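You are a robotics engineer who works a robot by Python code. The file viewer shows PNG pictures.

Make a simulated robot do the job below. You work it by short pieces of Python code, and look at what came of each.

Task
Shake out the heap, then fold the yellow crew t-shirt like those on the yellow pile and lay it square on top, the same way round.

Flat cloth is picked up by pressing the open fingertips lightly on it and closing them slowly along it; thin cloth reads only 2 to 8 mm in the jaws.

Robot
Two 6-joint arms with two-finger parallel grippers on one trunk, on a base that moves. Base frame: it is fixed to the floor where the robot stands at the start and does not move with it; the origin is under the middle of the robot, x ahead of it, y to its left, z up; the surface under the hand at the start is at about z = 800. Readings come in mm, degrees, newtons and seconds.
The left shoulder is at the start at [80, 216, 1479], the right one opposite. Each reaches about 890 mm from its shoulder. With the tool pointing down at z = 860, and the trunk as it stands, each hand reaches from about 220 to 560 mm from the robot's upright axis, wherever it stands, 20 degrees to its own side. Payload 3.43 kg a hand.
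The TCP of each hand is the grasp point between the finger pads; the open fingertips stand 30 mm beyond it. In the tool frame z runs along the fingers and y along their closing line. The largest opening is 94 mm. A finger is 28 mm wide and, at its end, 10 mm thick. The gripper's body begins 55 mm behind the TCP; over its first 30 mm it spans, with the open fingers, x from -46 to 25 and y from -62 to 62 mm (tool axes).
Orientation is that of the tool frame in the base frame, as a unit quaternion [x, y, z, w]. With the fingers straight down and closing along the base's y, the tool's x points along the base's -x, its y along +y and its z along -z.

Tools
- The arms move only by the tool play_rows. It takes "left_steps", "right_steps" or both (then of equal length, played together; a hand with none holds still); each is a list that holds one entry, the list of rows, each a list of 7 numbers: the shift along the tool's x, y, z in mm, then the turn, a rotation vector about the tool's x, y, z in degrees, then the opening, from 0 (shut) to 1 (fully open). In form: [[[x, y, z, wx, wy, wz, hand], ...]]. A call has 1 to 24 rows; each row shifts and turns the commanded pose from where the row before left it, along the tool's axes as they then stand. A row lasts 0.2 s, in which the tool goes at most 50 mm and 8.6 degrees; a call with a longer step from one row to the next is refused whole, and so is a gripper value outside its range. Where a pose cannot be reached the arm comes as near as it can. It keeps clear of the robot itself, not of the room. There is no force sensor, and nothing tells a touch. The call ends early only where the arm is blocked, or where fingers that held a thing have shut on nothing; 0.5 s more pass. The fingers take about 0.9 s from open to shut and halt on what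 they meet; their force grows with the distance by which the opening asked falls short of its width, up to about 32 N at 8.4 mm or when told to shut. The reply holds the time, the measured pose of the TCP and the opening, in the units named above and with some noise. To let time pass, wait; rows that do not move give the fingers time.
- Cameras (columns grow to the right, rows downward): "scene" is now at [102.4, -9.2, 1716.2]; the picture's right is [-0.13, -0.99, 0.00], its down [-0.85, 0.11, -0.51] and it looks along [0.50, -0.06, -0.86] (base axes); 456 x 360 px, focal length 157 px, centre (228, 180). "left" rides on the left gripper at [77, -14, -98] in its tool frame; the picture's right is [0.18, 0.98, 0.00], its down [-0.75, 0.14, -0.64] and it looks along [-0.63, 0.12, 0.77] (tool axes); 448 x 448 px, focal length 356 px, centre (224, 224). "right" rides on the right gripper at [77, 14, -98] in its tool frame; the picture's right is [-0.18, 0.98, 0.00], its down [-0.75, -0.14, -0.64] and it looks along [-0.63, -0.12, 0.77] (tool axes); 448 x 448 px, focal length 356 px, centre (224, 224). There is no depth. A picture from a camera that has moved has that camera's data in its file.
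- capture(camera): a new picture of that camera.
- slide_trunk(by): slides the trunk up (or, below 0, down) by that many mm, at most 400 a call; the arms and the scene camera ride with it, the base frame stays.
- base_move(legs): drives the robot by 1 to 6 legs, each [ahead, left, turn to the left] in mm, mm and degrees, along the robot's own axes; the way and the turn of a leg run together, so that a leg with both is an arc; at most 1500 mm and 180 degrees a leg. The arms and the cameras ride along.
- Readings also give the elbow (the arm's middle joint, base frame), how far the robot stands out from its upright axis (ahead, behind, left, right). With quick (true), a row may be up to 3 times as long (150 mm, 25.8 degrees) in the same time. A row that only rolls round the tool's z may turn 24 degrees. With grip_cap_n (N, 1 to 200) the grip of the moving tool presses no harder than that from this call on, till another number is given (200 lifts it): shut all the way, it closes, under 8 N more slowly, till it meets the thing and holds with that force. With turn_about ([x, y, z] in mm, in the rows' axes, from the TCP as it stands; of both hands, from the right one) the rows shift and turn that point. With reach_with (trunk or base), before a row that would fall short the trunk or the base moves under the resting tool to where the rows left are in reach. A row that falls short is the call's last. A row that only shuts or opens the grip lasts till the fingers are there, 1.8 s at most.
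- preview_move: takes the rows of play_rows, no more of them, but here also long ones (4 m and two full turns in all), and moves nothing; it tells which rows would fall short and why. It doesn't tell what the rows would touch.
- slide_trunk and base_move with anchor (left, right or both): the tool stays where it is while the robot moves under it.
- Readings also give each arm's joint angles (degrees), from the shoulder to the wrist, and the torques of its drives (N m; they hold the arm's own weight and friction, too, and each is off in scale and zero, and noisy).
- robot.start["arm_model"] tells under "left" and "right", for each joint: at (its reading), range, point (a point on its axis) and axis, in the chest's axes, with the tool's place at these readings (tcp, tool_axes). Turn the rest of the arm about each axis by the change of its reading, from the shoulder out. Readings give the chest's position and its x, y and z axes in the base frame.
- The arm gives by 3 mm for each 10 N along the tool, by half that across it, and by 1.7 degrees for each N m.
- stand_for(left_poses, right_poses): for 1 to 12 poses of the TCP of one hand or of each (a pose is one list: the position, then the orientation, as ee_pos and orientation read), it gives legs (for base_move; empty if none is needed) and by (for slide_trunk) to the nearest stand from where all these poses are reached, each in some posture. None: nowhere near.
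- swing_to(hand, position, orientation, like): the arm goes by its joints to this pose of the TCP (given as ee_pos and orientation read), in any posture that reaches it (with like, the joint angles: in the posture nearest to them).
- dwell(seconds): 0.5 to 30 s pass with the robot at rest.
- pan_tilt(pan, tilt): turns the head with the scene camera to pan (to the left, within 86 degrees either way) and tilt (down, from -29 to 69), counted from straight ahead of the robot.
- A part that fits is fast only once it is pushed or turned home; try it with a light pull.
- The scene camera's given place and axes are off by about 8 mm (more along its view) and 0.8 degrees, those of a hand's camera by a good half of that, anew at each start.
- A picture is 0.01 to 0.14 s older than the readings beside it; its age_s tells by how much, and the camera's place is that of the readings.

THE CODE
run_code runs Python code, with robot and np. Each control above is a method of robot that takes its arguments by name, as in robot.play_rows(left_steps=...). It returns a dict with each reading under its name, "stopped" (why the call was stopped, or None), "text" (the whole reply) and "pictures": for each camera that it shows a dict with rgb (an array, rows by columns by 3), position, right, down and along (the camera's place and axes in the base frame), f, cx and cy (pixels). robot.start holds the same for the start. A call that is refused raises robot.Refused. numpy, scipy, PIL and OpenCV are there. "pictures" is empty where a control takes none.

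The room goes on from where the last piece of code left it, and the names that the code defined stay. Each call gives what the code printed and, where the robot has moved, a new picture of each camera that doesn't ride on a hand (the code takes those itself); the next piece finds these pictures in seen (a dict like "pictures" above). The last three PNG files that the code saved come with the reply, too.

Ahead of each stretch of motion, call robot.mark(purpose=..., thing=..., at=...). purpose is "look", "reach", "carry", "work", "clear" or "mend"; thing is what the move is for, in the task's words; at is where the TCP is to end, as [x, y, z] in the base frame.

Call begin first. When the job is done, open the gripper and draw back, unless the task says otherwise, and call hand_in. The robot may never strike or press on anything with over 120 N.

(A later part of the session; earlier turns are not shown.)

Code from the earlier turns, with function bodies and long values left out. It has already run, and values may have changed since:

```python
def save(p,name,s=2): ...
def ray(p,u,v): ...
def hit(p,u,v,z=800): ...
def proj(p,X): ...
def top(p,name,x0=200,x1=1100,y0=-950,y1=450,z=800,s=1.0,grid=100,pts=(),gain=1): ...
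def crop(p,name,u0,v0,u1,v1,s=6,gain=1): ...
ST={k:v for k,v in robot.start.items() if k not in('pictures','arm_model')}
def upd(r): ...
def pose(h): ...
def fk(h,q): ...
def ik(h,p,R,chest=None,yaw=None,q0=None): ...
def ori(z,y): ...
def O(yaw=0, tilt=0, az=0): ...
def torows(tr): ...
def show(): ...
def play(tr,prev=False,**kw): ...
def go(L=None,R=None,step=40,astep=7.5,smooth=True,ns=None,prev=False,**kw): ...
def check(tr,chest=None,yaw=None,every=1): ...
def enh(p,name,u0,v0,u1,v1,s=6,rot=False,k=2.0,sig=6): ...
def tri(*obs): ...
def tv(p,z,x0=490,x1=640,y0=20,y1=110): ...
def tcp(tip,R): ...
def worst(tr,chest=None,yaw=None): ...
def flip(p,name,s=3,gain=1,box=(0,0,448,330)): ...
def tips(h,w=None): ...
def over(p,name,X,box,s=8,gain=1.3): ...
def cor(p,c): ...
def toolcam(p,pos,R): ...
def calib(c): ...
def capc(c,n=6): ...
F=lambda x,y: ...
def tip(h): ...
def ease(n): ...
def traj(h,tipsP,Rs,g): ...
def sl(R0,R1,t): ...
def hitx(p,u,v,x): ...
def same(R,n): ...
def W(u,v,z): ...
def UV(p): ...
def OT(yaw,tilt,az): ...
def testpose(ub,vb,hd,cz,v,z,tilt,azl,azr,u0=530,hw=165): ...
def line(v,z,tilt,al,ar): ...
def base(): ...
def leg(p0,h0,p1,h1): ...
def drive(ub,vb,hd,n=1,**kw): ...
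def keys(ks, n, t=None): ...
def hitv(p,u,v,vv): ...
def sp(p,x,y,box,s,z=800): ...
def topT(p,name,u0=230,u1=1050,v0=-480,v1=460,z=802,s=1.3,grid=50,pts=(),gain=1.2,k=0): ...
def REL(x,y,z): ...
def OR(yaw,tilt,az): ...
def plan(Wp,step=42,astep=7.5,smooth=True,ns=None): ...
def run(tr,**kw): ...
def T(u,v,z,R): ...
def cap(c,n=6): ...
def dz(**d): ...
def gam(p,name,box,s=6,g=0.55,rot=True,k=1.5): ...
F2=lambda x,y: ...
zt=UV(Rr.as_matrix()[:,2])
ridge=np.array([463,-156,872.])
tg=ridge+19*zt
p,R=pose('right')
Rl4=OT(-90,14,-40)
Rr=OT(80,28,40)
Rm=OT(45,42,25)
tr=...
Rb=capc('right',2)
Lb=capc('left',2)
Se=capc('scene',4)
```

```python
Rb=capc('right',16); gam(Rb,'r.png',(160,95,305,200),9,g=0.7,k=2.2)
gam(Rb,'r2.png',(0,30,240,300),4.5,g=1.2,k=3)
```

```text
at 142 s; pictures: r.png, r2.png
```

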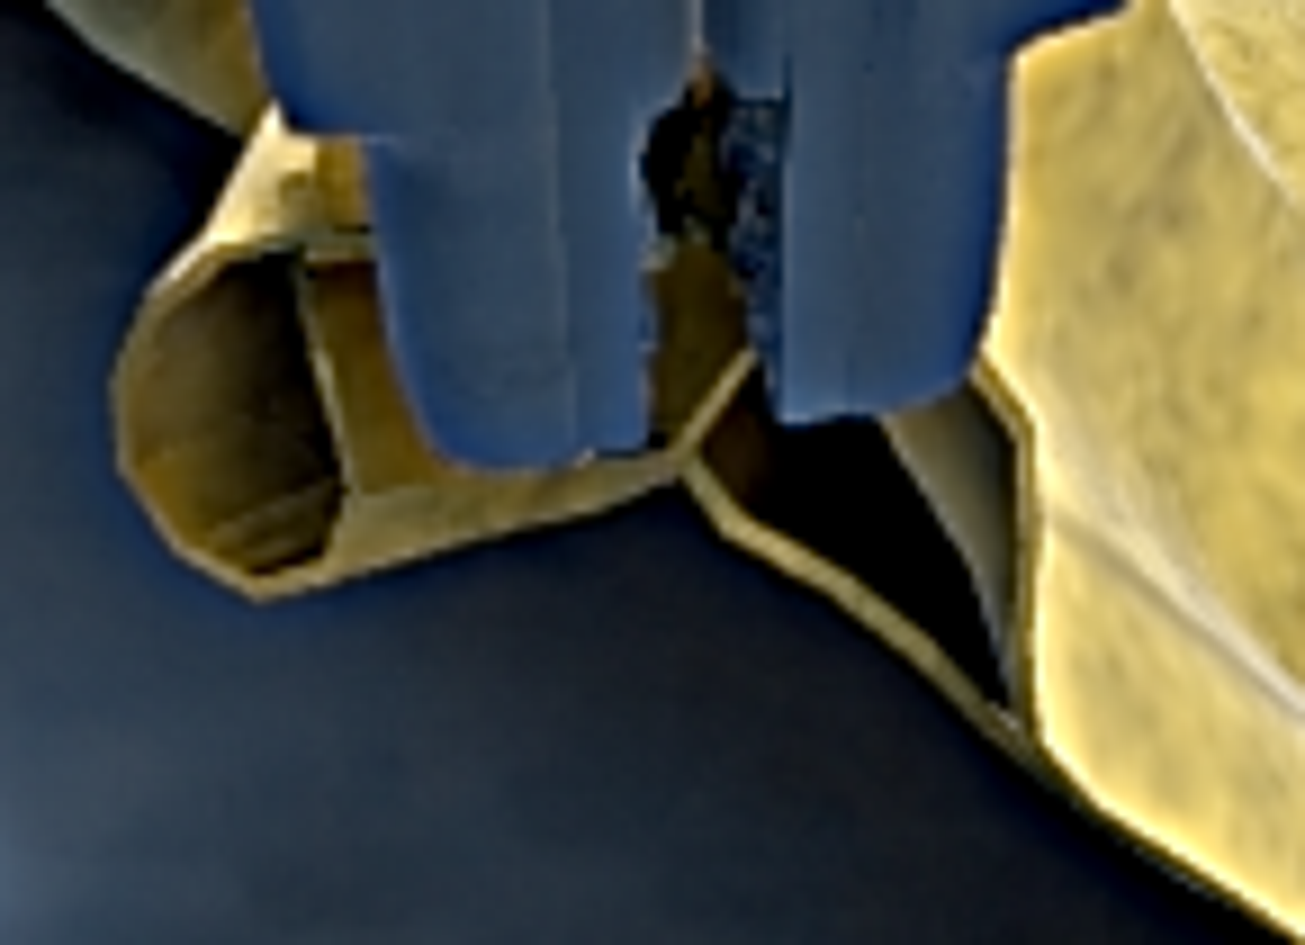

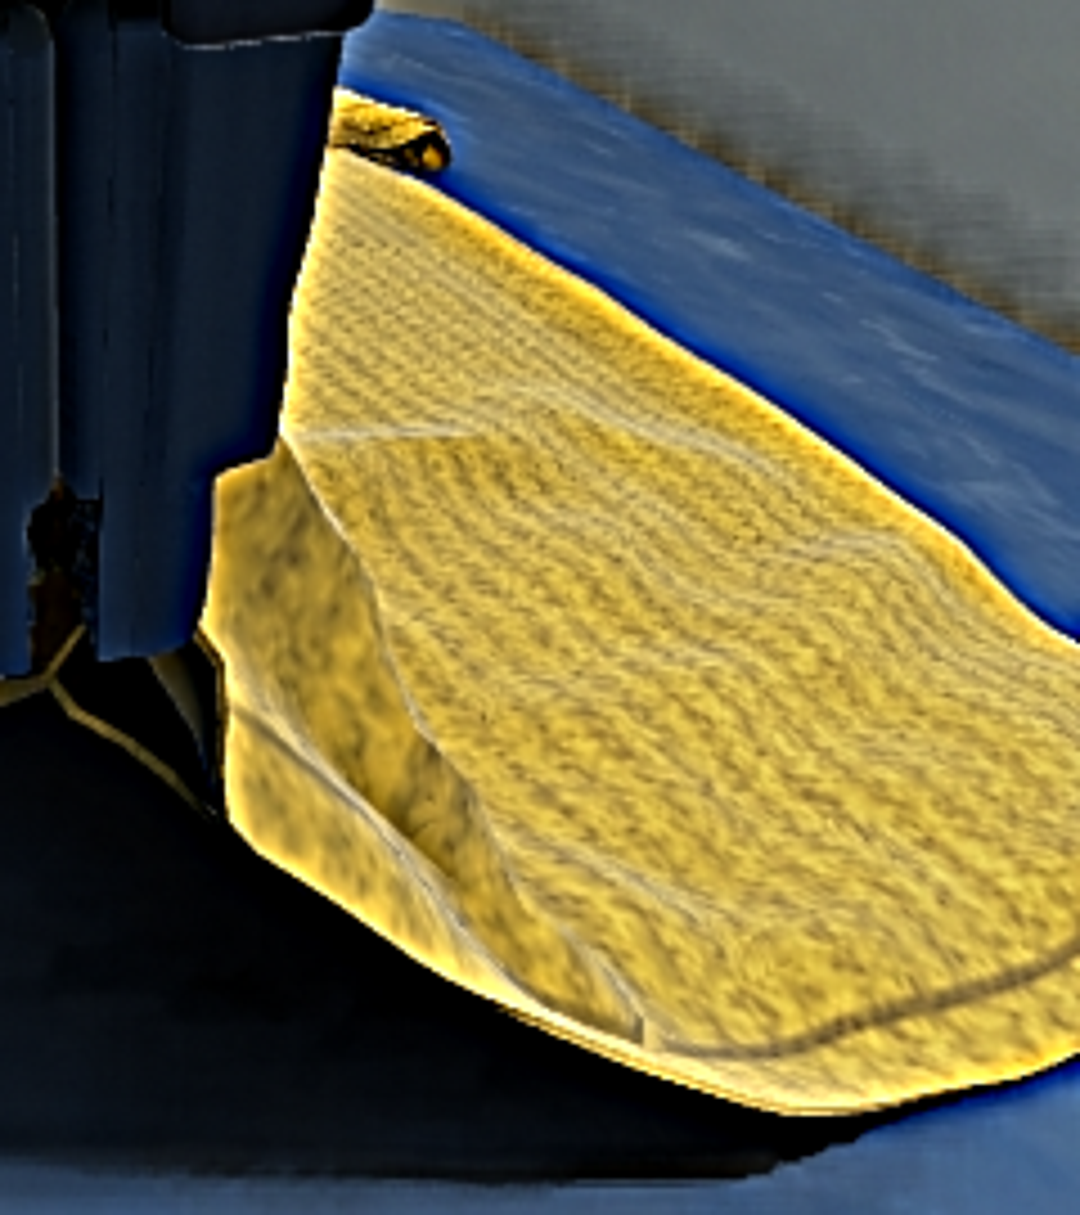

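```python
robot.mark(purpose='reach',thing='near sleeve of the yellow t-shirt',at=T(335,215,900,OT(-90,16,0)).tolist())
go(L=[(None,None,.35)])
Rl5=OT(-90,16,0)
tr=plan({'left':[(T(415,-120,935,OT(-90,22,-30)),OT(-90,22,-30),.5),(T(335,215,895,Rl5),Rl5,.6)]},step=[30,45])
run(tr); show()
Rb=capc('right',2); flip(Rb,'r.png',2.5,1.3); Lb=capc('left',8); topT(Lb,'l.png',250,520,-20,330,z=808,s=3,gain=1.1,k=1.8); Se=capc('scene',4); topT(Se,'t.png',k=2);
```

```text
left 10 rows; max err 0 at 4 qmin [ -39.   -0.   75.   -4. -114.  -87.] qmax [ -4.  36. 128.   0. -97. -51.] max dq 11.0 low elbow [-24. 231. 958.] last q [  -4.   -0.  128.   -1. -111.  -87.]
left [305.5 242.7 922. ] z [ 0.28  0.02 -0.96] y [0.96 0.08 0.28] w 55.4 q [-3.3, -0.7, 0.0, 127.7, -0.9, -111.0, -87.0] elb [-27.0, 231.0, 957.0]
right [ 446.3 -225.6  921.7] z [ 0.34  0.32 -0.88] y [-0.94  0.15 -0.3 ] w 4.6 q [17.9, 12.9, 0.0, 107.4, 23.6, -103.1, -88.5] elb [92.0, -226.0, 975.0]
t 145.2 base [-117.2, 6.5, 5.0] chest [-120.3, 7.6, 1320.1] out [570.0, 400.0, 350.0, 410.0]
at 145 s; pictures: scene, r.png, l.png, t.png
```

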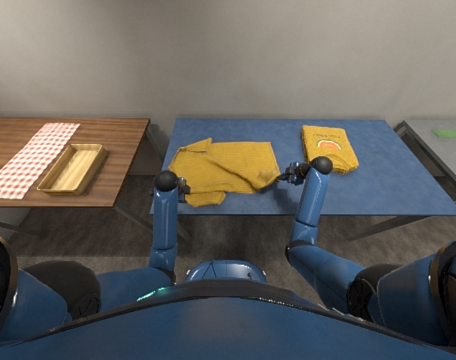

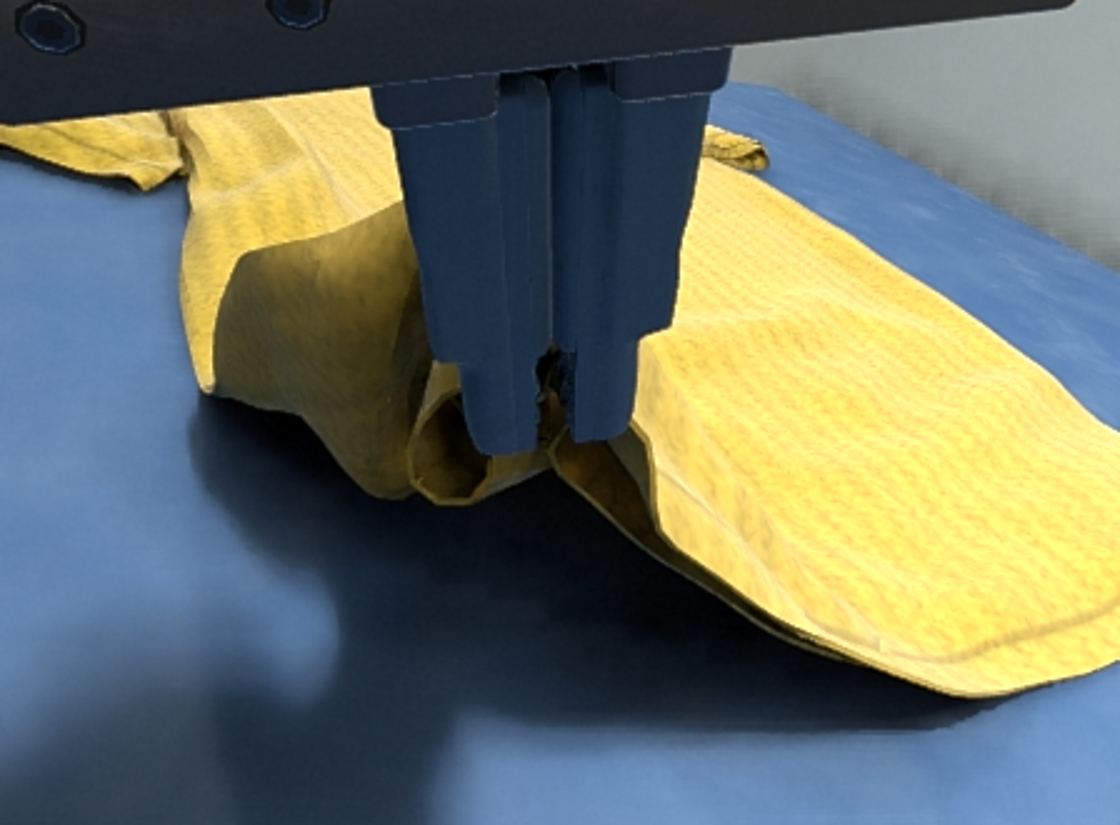

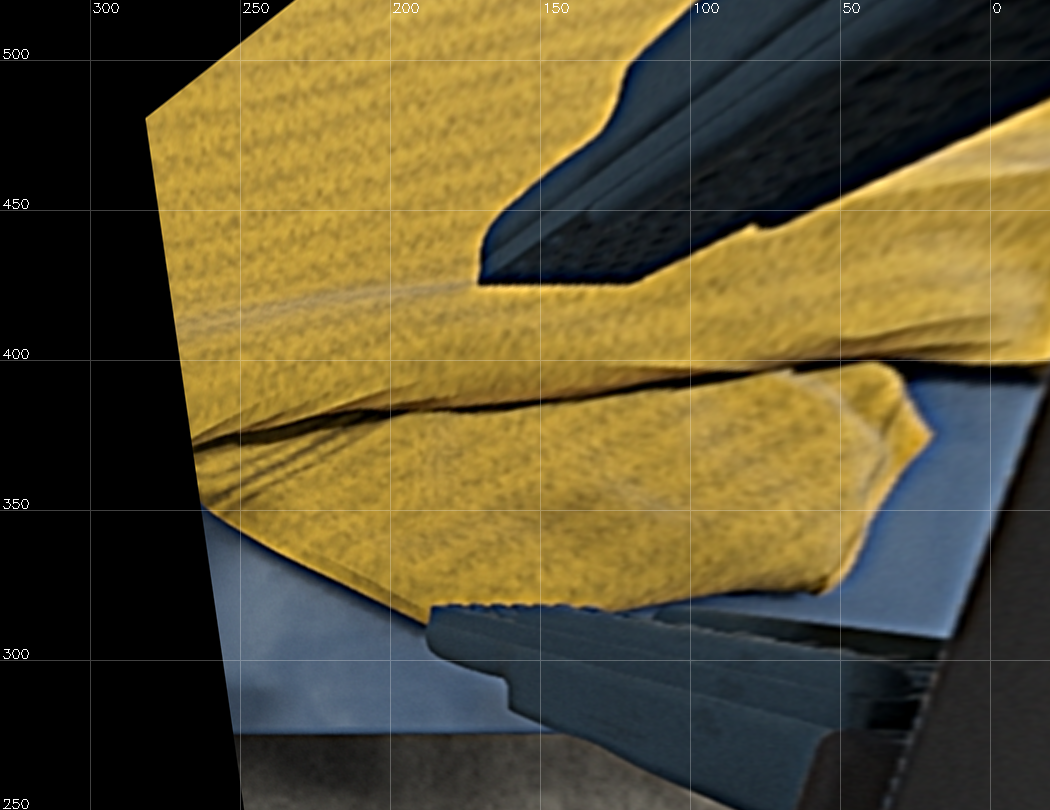

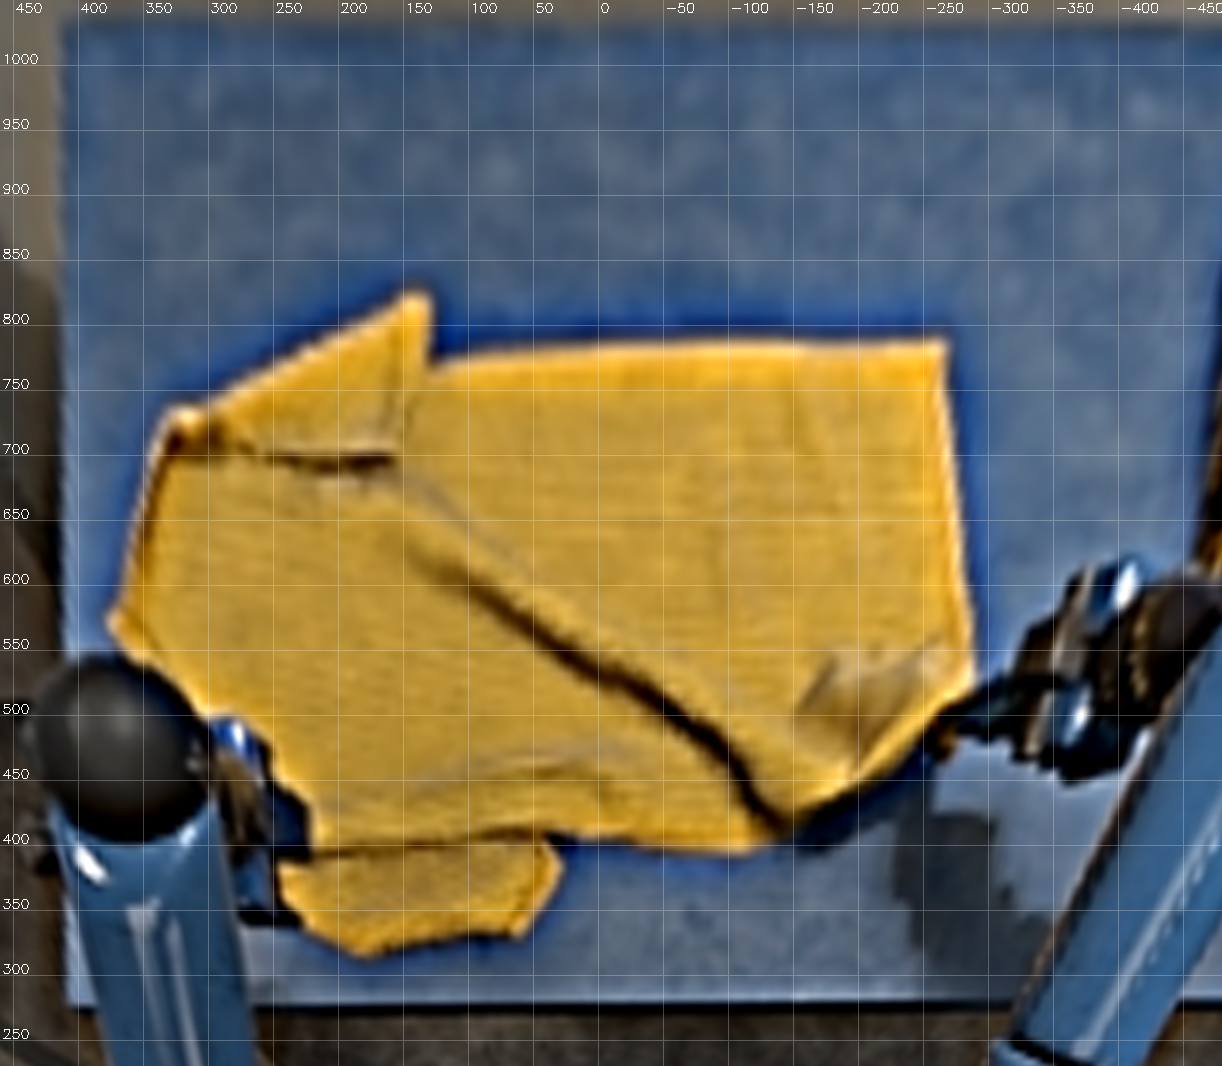

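```python
Rl=OT(-117,0,0)
robot.mark(purpose='reach',thing='near sleeve of the yellow t-shirt',at=T(332,201,801,Rl).tolist())
run(plan({'left':[(T(332,203,830,Rl),Rl,.45),(T(332,201,801,Rl),Rl,.45)]},step=[25,15])); print(UV(tip('left')),ST['left_joint torques'])
Lb=capc('left',2); flip(Lb,'l.png',2.5,1.3)
```

```text
left 7 rows; max err 0 at 4 qmin [  -5.   -1.  106.   -1. -115. -112.] qmax [  -3.    5.  128.    1. -110.  -87.] max dq 5.0 low elbow [-27. 230. 958.] last q [  -5.    4.  106.   -0. -110. -112.]
[332.75449797 200.84680221 802.40011996] [0.06, 7.69, 0.5, 6.77, 0.08, -0.01, 0.01]
at 147 s; pictures: scene, l.png
```

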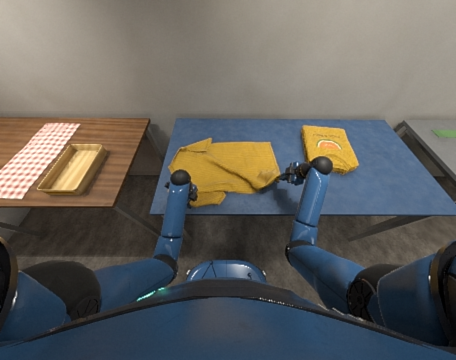

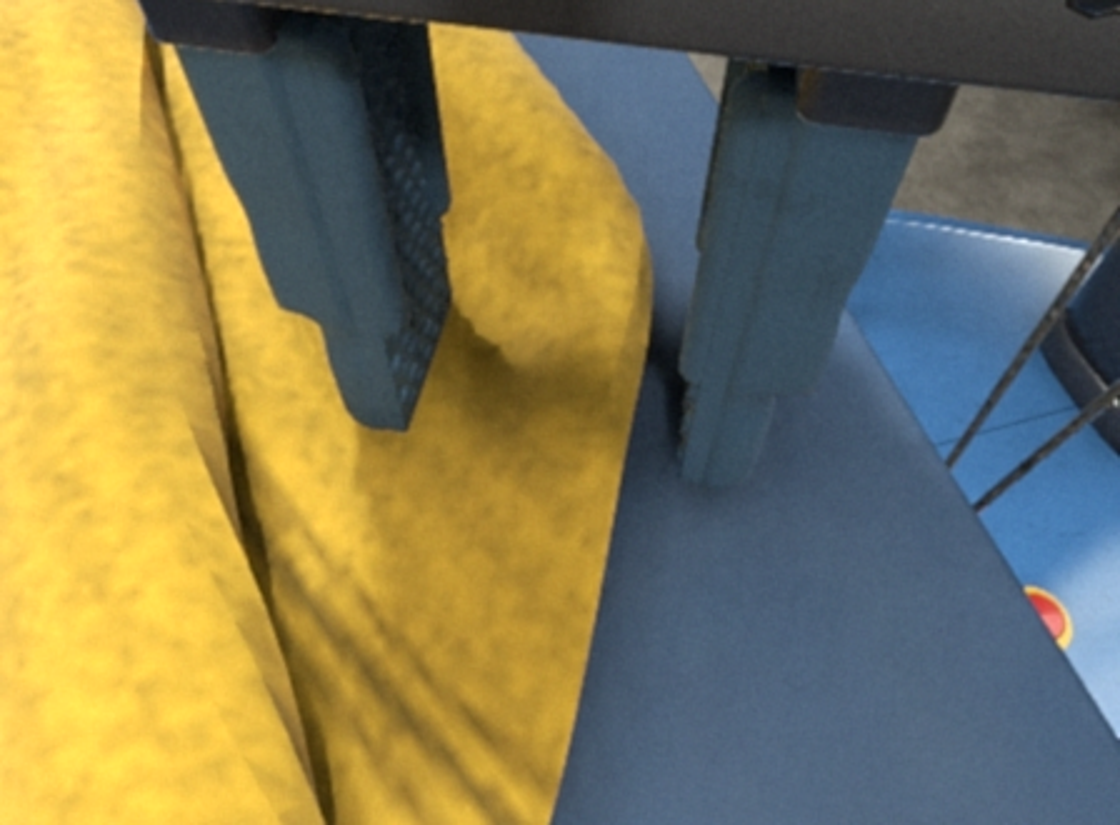

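```python
robot.mark(purpose='work',thing='near sleeve of the yellow t-shirt (spread it)',at=T(245,290,840,Rl).tolist())
p,R=pose('left')
go(L=[(p-[0,0,2],None,None),(None,None,0.0),(None,None,0.0)],ns=[1,5,1]); print(ST['left_gripper_width'],UV(tip('left')))
Rl=OT(-120,8,-20); Rr=OT(90,25,40)
tr=plan({'left':[(T(310,225,828,OT(-118,5,-20)),OT(-118,5,-20),0),(T(240,295,838,Rl),Rl,0)],'right':[(T(430,-258,893,Rr),Rr,0),(T(415,-262,885,Rr),Rr,0)]},step=22)
run(tr); show()
Rb=capc('right',2); flip(Rb,'r.png',2.5,1.3); Lb=capc('left',2); flip(Lb,'l.png',2.5,1.3); Se=capc('scene',4); topT(Se,'t.png',u0=100,k=2);
```

```text
2.9 [333.02976374 200.73884217 802.10023994]
left 7 rows; max err 0 at 1 qmin [  -5.  -12.  106.    0. -111. -134.] qmax [  16.    4.  129.    5. -110. -112.] max dq 5.0 low elbow [-59. 230. 956.] last q [  16.  -12.  129.    5. -111. -134.]
right 7 rows; max err 0 at 3 qmin [  18.   11.  107.   22. -105. -100.] qmax [  19.   14.  109.   24. -103.  -88.] max dq 5.0 low elbow [  81. -225.  972.] last q [  19.   11.  109.   22. -105. -100.]
left [208.3 315.2 865.2] z [ 0.13 -0.04 -0.99] y [ 0.9  -0.42  0.14] w 2.9 q [16.1, -12.6, 0.0, 129.4, 4.9, -110.2, -133.8] elb [-100.0, 214.0, 958.0]
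right [ 427.9 -233.8  911.6] z [ 0.3   0.3  -0.91] y [-0.95 -0.04 -0.32] w 4.6 q [18.8, 11.2, 0.0, 108.6, 22.2, -105.3, -100.3] elb [81.0, -225.0, 972.0]
t 151.8 base [-117.3, 6.5, 5.0] chest [-120.3, 8.0, 1320.1] out [560.0, 400.0, 380.0, 420.0]
at 153 s; pictures: scene, r.png, l.png, t.png
```

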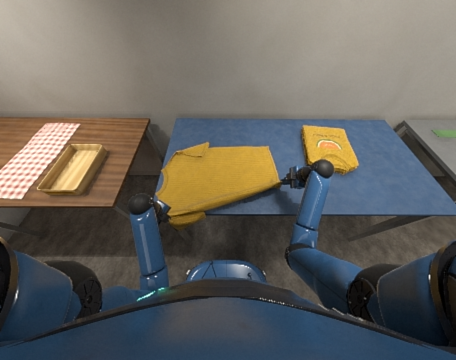

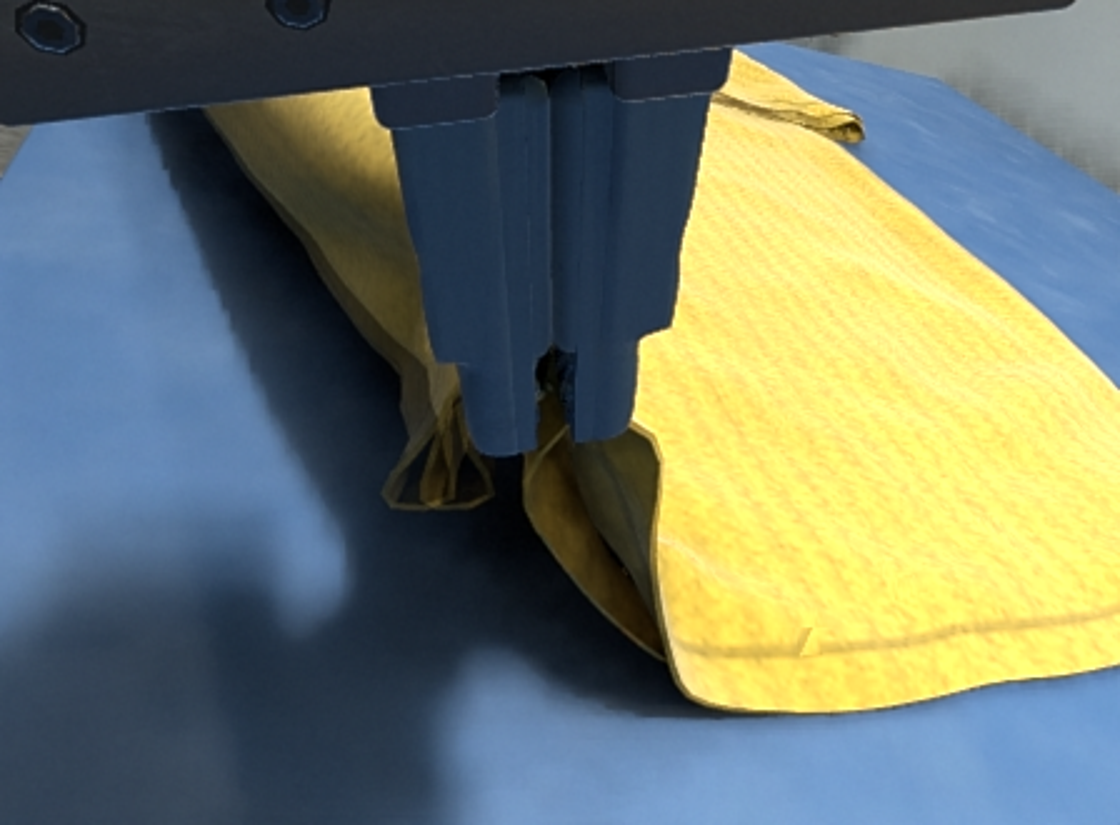

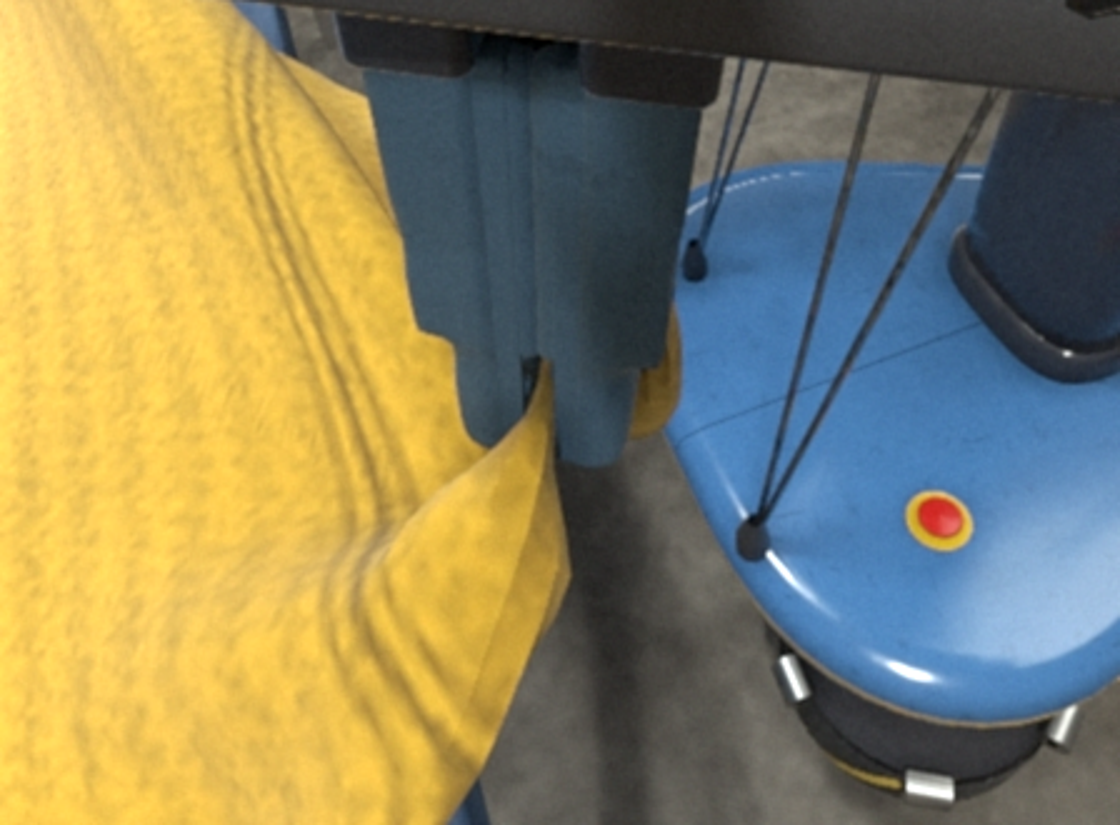

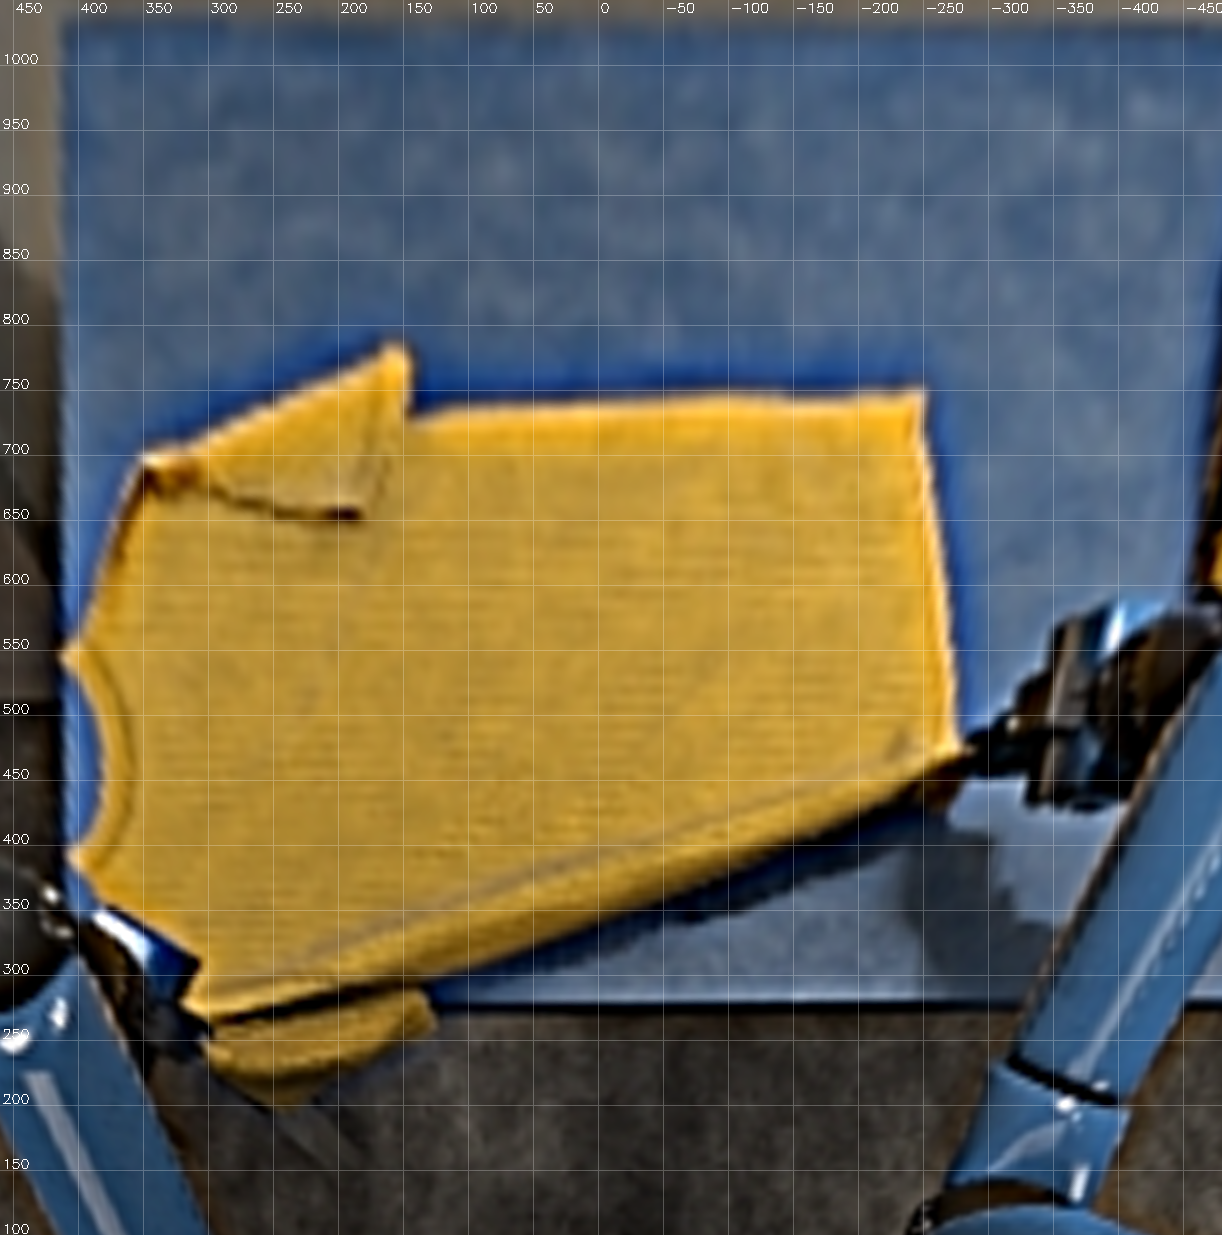

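```python
X,e=tri((Rb,*F2(435,505)),(Se,*proj(Se,W(432,-255,802)))); print(UV(X).round(0),e)
Rr=OT(90,10,60); Rl=OT(-112,5,-20)
tr=plan({'left':[(T(240,295,850,Rl),Rl,0),(T(275,298,842,Rl),Rl,0),(T(305,300,832,Rl),Rl,0)],
         'right':[(T(385,-262,862,OT(90,18,45)),OT(90,18,45),0),(T(415,-262,836,OT(90,12,55)),OT(90,12,55),0),(T(450,-262,820,Rr),Rr,0)]},step=16)
robot.mark(purpose='work',thing='near side of the yellow t-shirt (spread it)',at=tr['right'][0][-1].tolist())
run(tr); show()
Rb=capc('right',2); flip(Rb,'r.png',2.5,1.3); Se=capc('scene',4); topT(Se,'t.png',u0=100,k=2);
```

```text
[ 411. -244.  834.] [2.0, 2.0]
left 8 rows; max err 3 at 3 qmin [  13.  -13.  117.    3. -115. -134.] qmax [  16.   -1.  130.    5. -110. -123.] max dq 4.0 low elbow [-56. 231. 956.] last q [  13.   -1.  117.    3. -112. -123.]
right 8 rows; max err 0 at 3 qmin [  12.    9.   86.   10. -109. -101.] qmax [  19.   21.  110.   22. -103.  -99.] max dq 4.0 low elbow [  68. -221.  968.] last q [  12.   21.   86.   10. -103.  -99.]
left [275.3 326.  862.4] z [ 0.08 -0.02 -1.  ] y [ 0.95 -0.29  0.09] w 2.7 q [12.5, -0.7, 0.0, 117.4, 2.6, -112.4, -123.4] elb [-29.0, 239.0, 957.0]
right [ 468.7 -226.7  849.3] z [ 0.08  0.16 -0.98] y [-0.99 -0.09 -0.09] w 4.6 q [12.1, 20.8, 0.0, 86.1, 9.9, -103.2, -99.9] elb [140.0, -220.0, 995.0]
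t 155.6 base [-117.2, 6.5, 5.0] chest [-120.2, 8.2, 1320.1] out [610.0, 400.0, 390.0, 400.0]
at 156 s; pictures: scene, r.png, t.png
```

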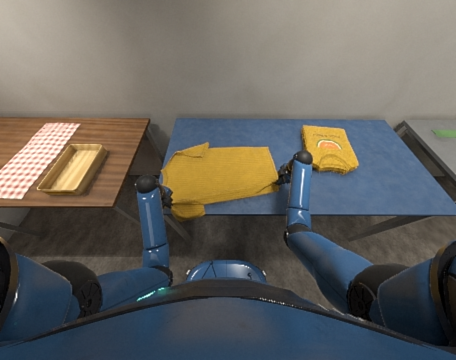

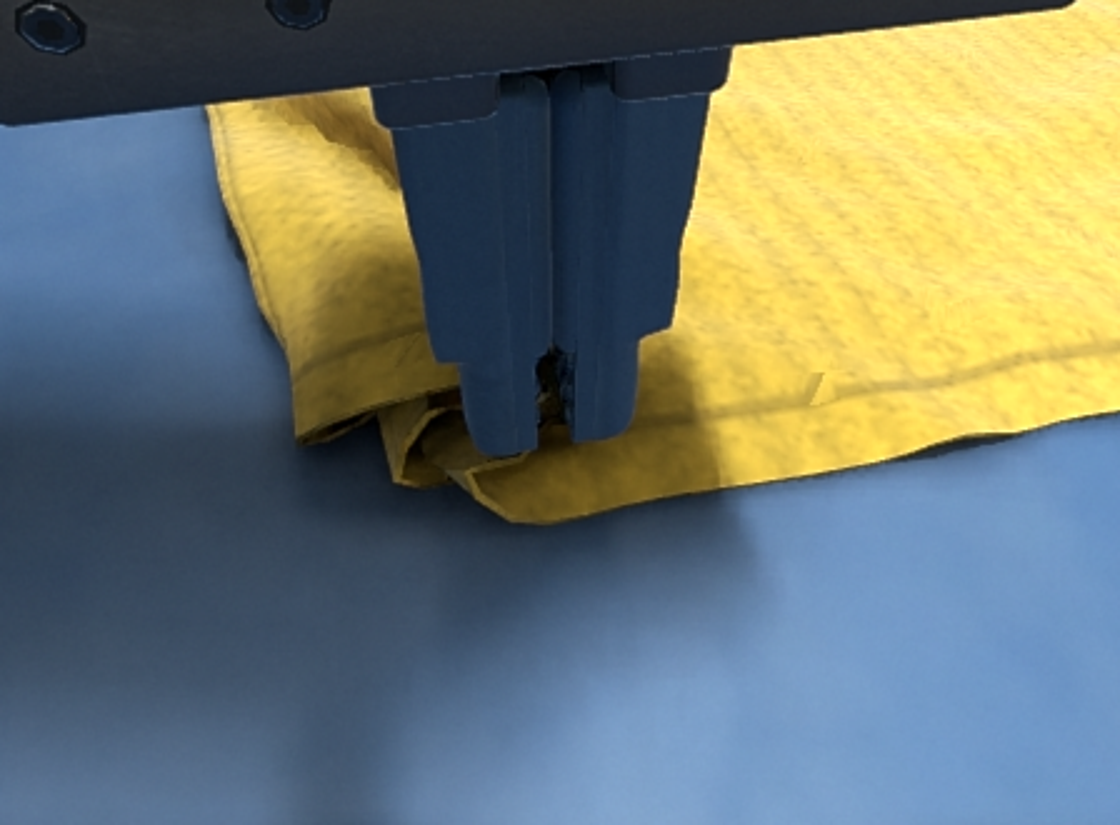

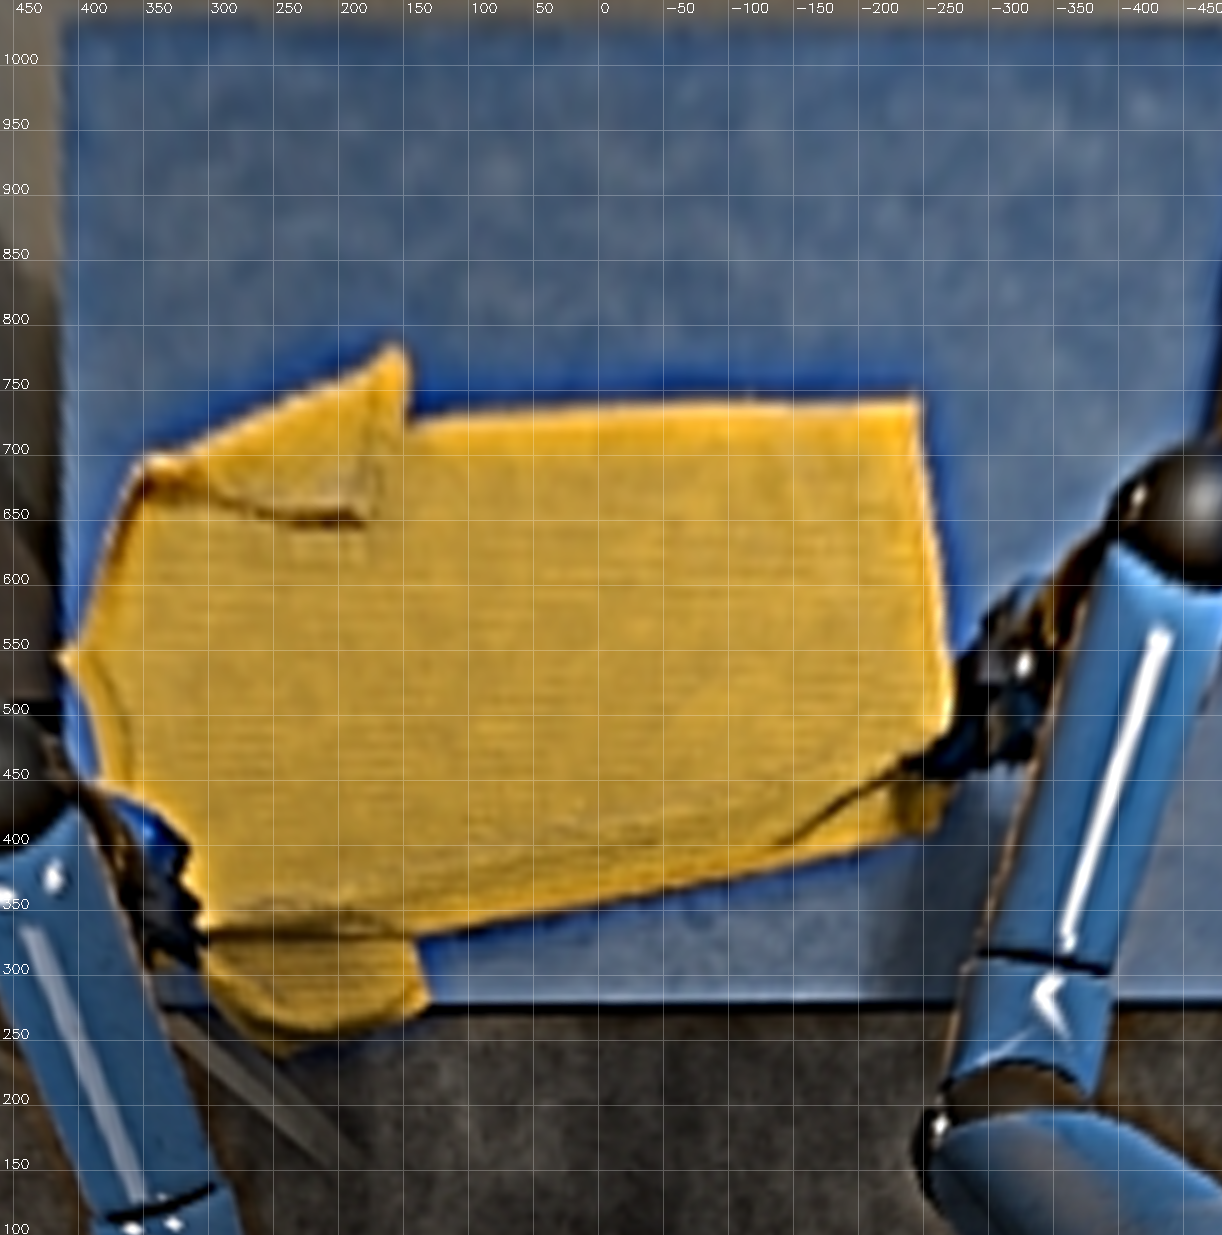

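```python
robot.mark(purpose='reach',thing='near hem corner of the yellow t-shirt',at=T(405,-262,865,OT(90,5,0)).tolist())
go(R=[(None,None,.22)])
Rr=OT(90,8,0)
run(plan({'right':[(T(448,-266,850,Rr),Rr,.3),(T(405,-270,860,Rr),Rr,.45)]},step=22)); show()
Rb=capc('right',4); flip(Rb,'r.png',2.5,1.2); topT(Rb,'r2.png',330,520,-330,-100,z=806,s=4,gain=1.1,k=1.6); Se=capc('scene',4); topT(Se,'t.png',u0=100,k=2);
```

```text
right 4 rows; max err 0 at 2 qmin [   9.   13.   86.    1. -110. -100.] qmax [  12.   21.  104.   10. -103.  -98.] max dq 5.0 low elbow [  98. -210.  977.] last q [  10.   13.  104.    1. -110.  -99.]
left [274.9 326.2 862.4] z [ 0.08 -0.02 -1.  ] y [ 0.95 -0.29  0.09] w 2.7 q [12.5, -0.7, 0.0, 117.3, 2.5, -112.3, -123.4] elb [-29.0, 239.0, 957.0]
right [ 422.4 -233.6  890.2] z [ 0.14  0.01 -0.99] y [-0.99 -0.08 -0.14] w 42.2 q [9.9, 13.5, 0.0, 104.5, 1.4, -110.2, -99.2] elb [98.0, -210.0, 977.0]
t 157.8 base [-117.3, 6.5, 5.0] chest [-121.2, 8.0, 1320.1] out [560.0, 400.0, 390.0, 390.0]
at 158 s; pictures: scene, r.png, r2.png, t.png
```

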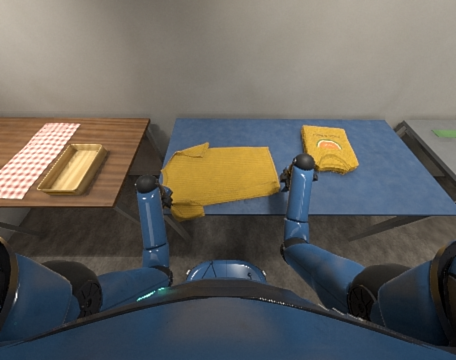

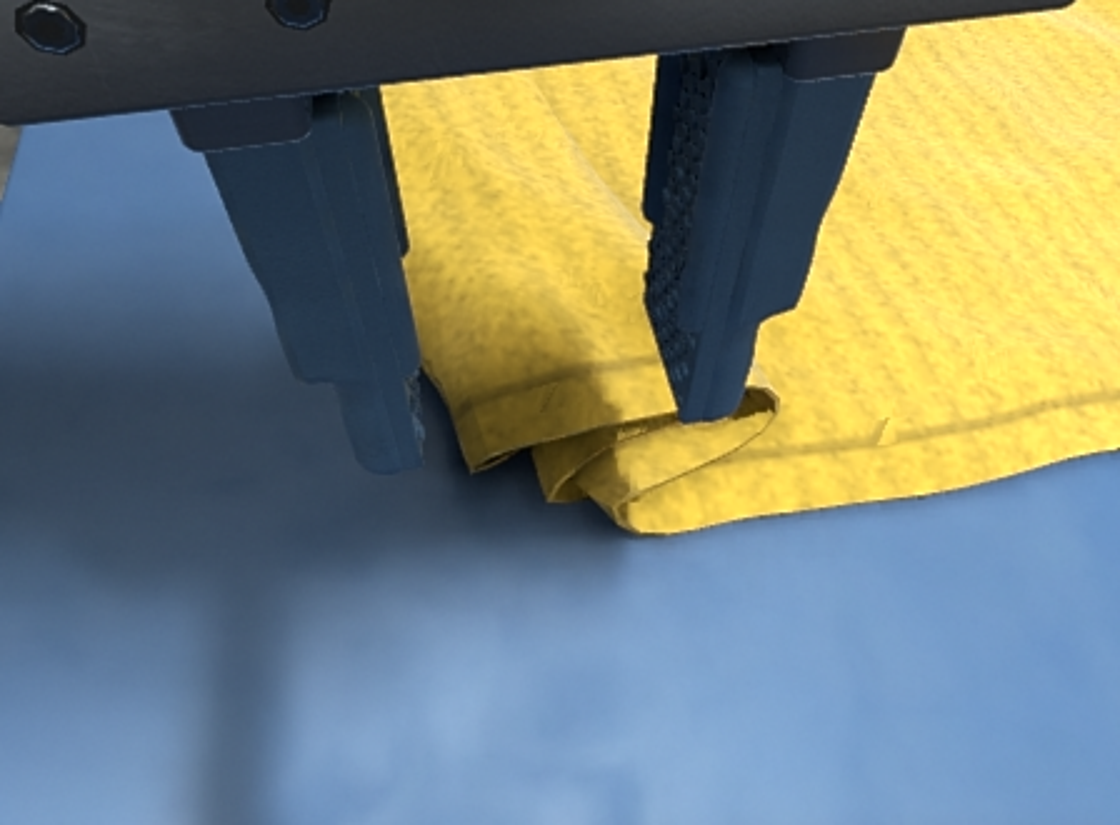

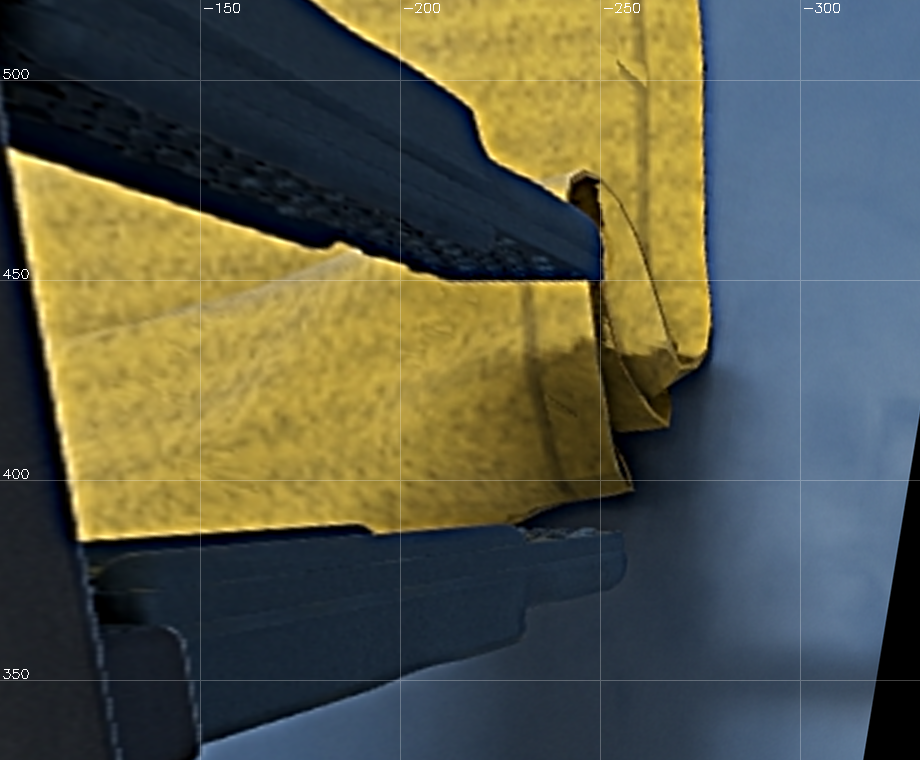

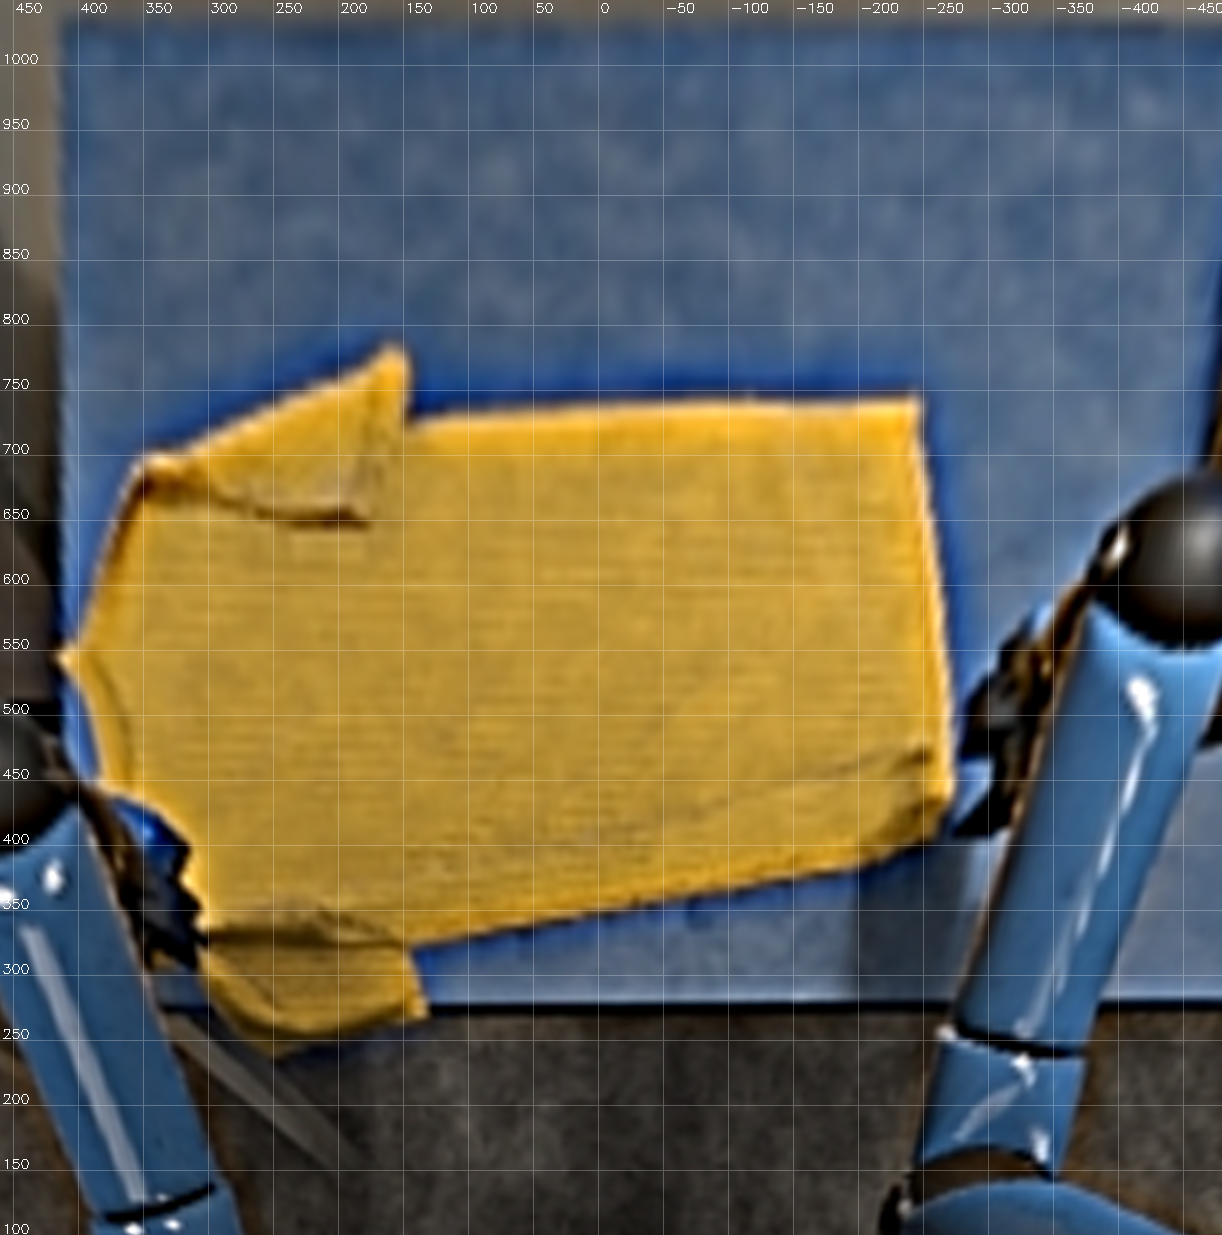

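```python
Rr=OT(90,12,0)
robot.mark(purpose='reach',thing='near hem corner of the yellow t-shirt',at=T(394,-226,804,Rr).tolist())
run(plan({'right':[(T(392,-232,832,Rr),Rr,.36),(T(394,-226,804.5,Rr),Rr,.36)]},step=[25,14])); print(UV(tip('right')),ST['right_joint torques'])
Rb=capc('right',2); flip(Rb,'r.png',2.5,1.3)
```

```text
right 5 rows; max err 0 at 4 qmin [   4.    6.  103.    1. -110.  -99.] qmax [ 10.  14. 107.   1. -97. -94.] max dq 3.0 low elbow [  52. -199.  964.] last q [  4.   6. 103.   1. -97. -94.]
[ 394.1105503  -225.93720738  805.43103114] [0.34, 9.62, 0.28, 6.67, 0.15, 0.18, -0.04]
at 159 s; pictures: scene, r.png
```

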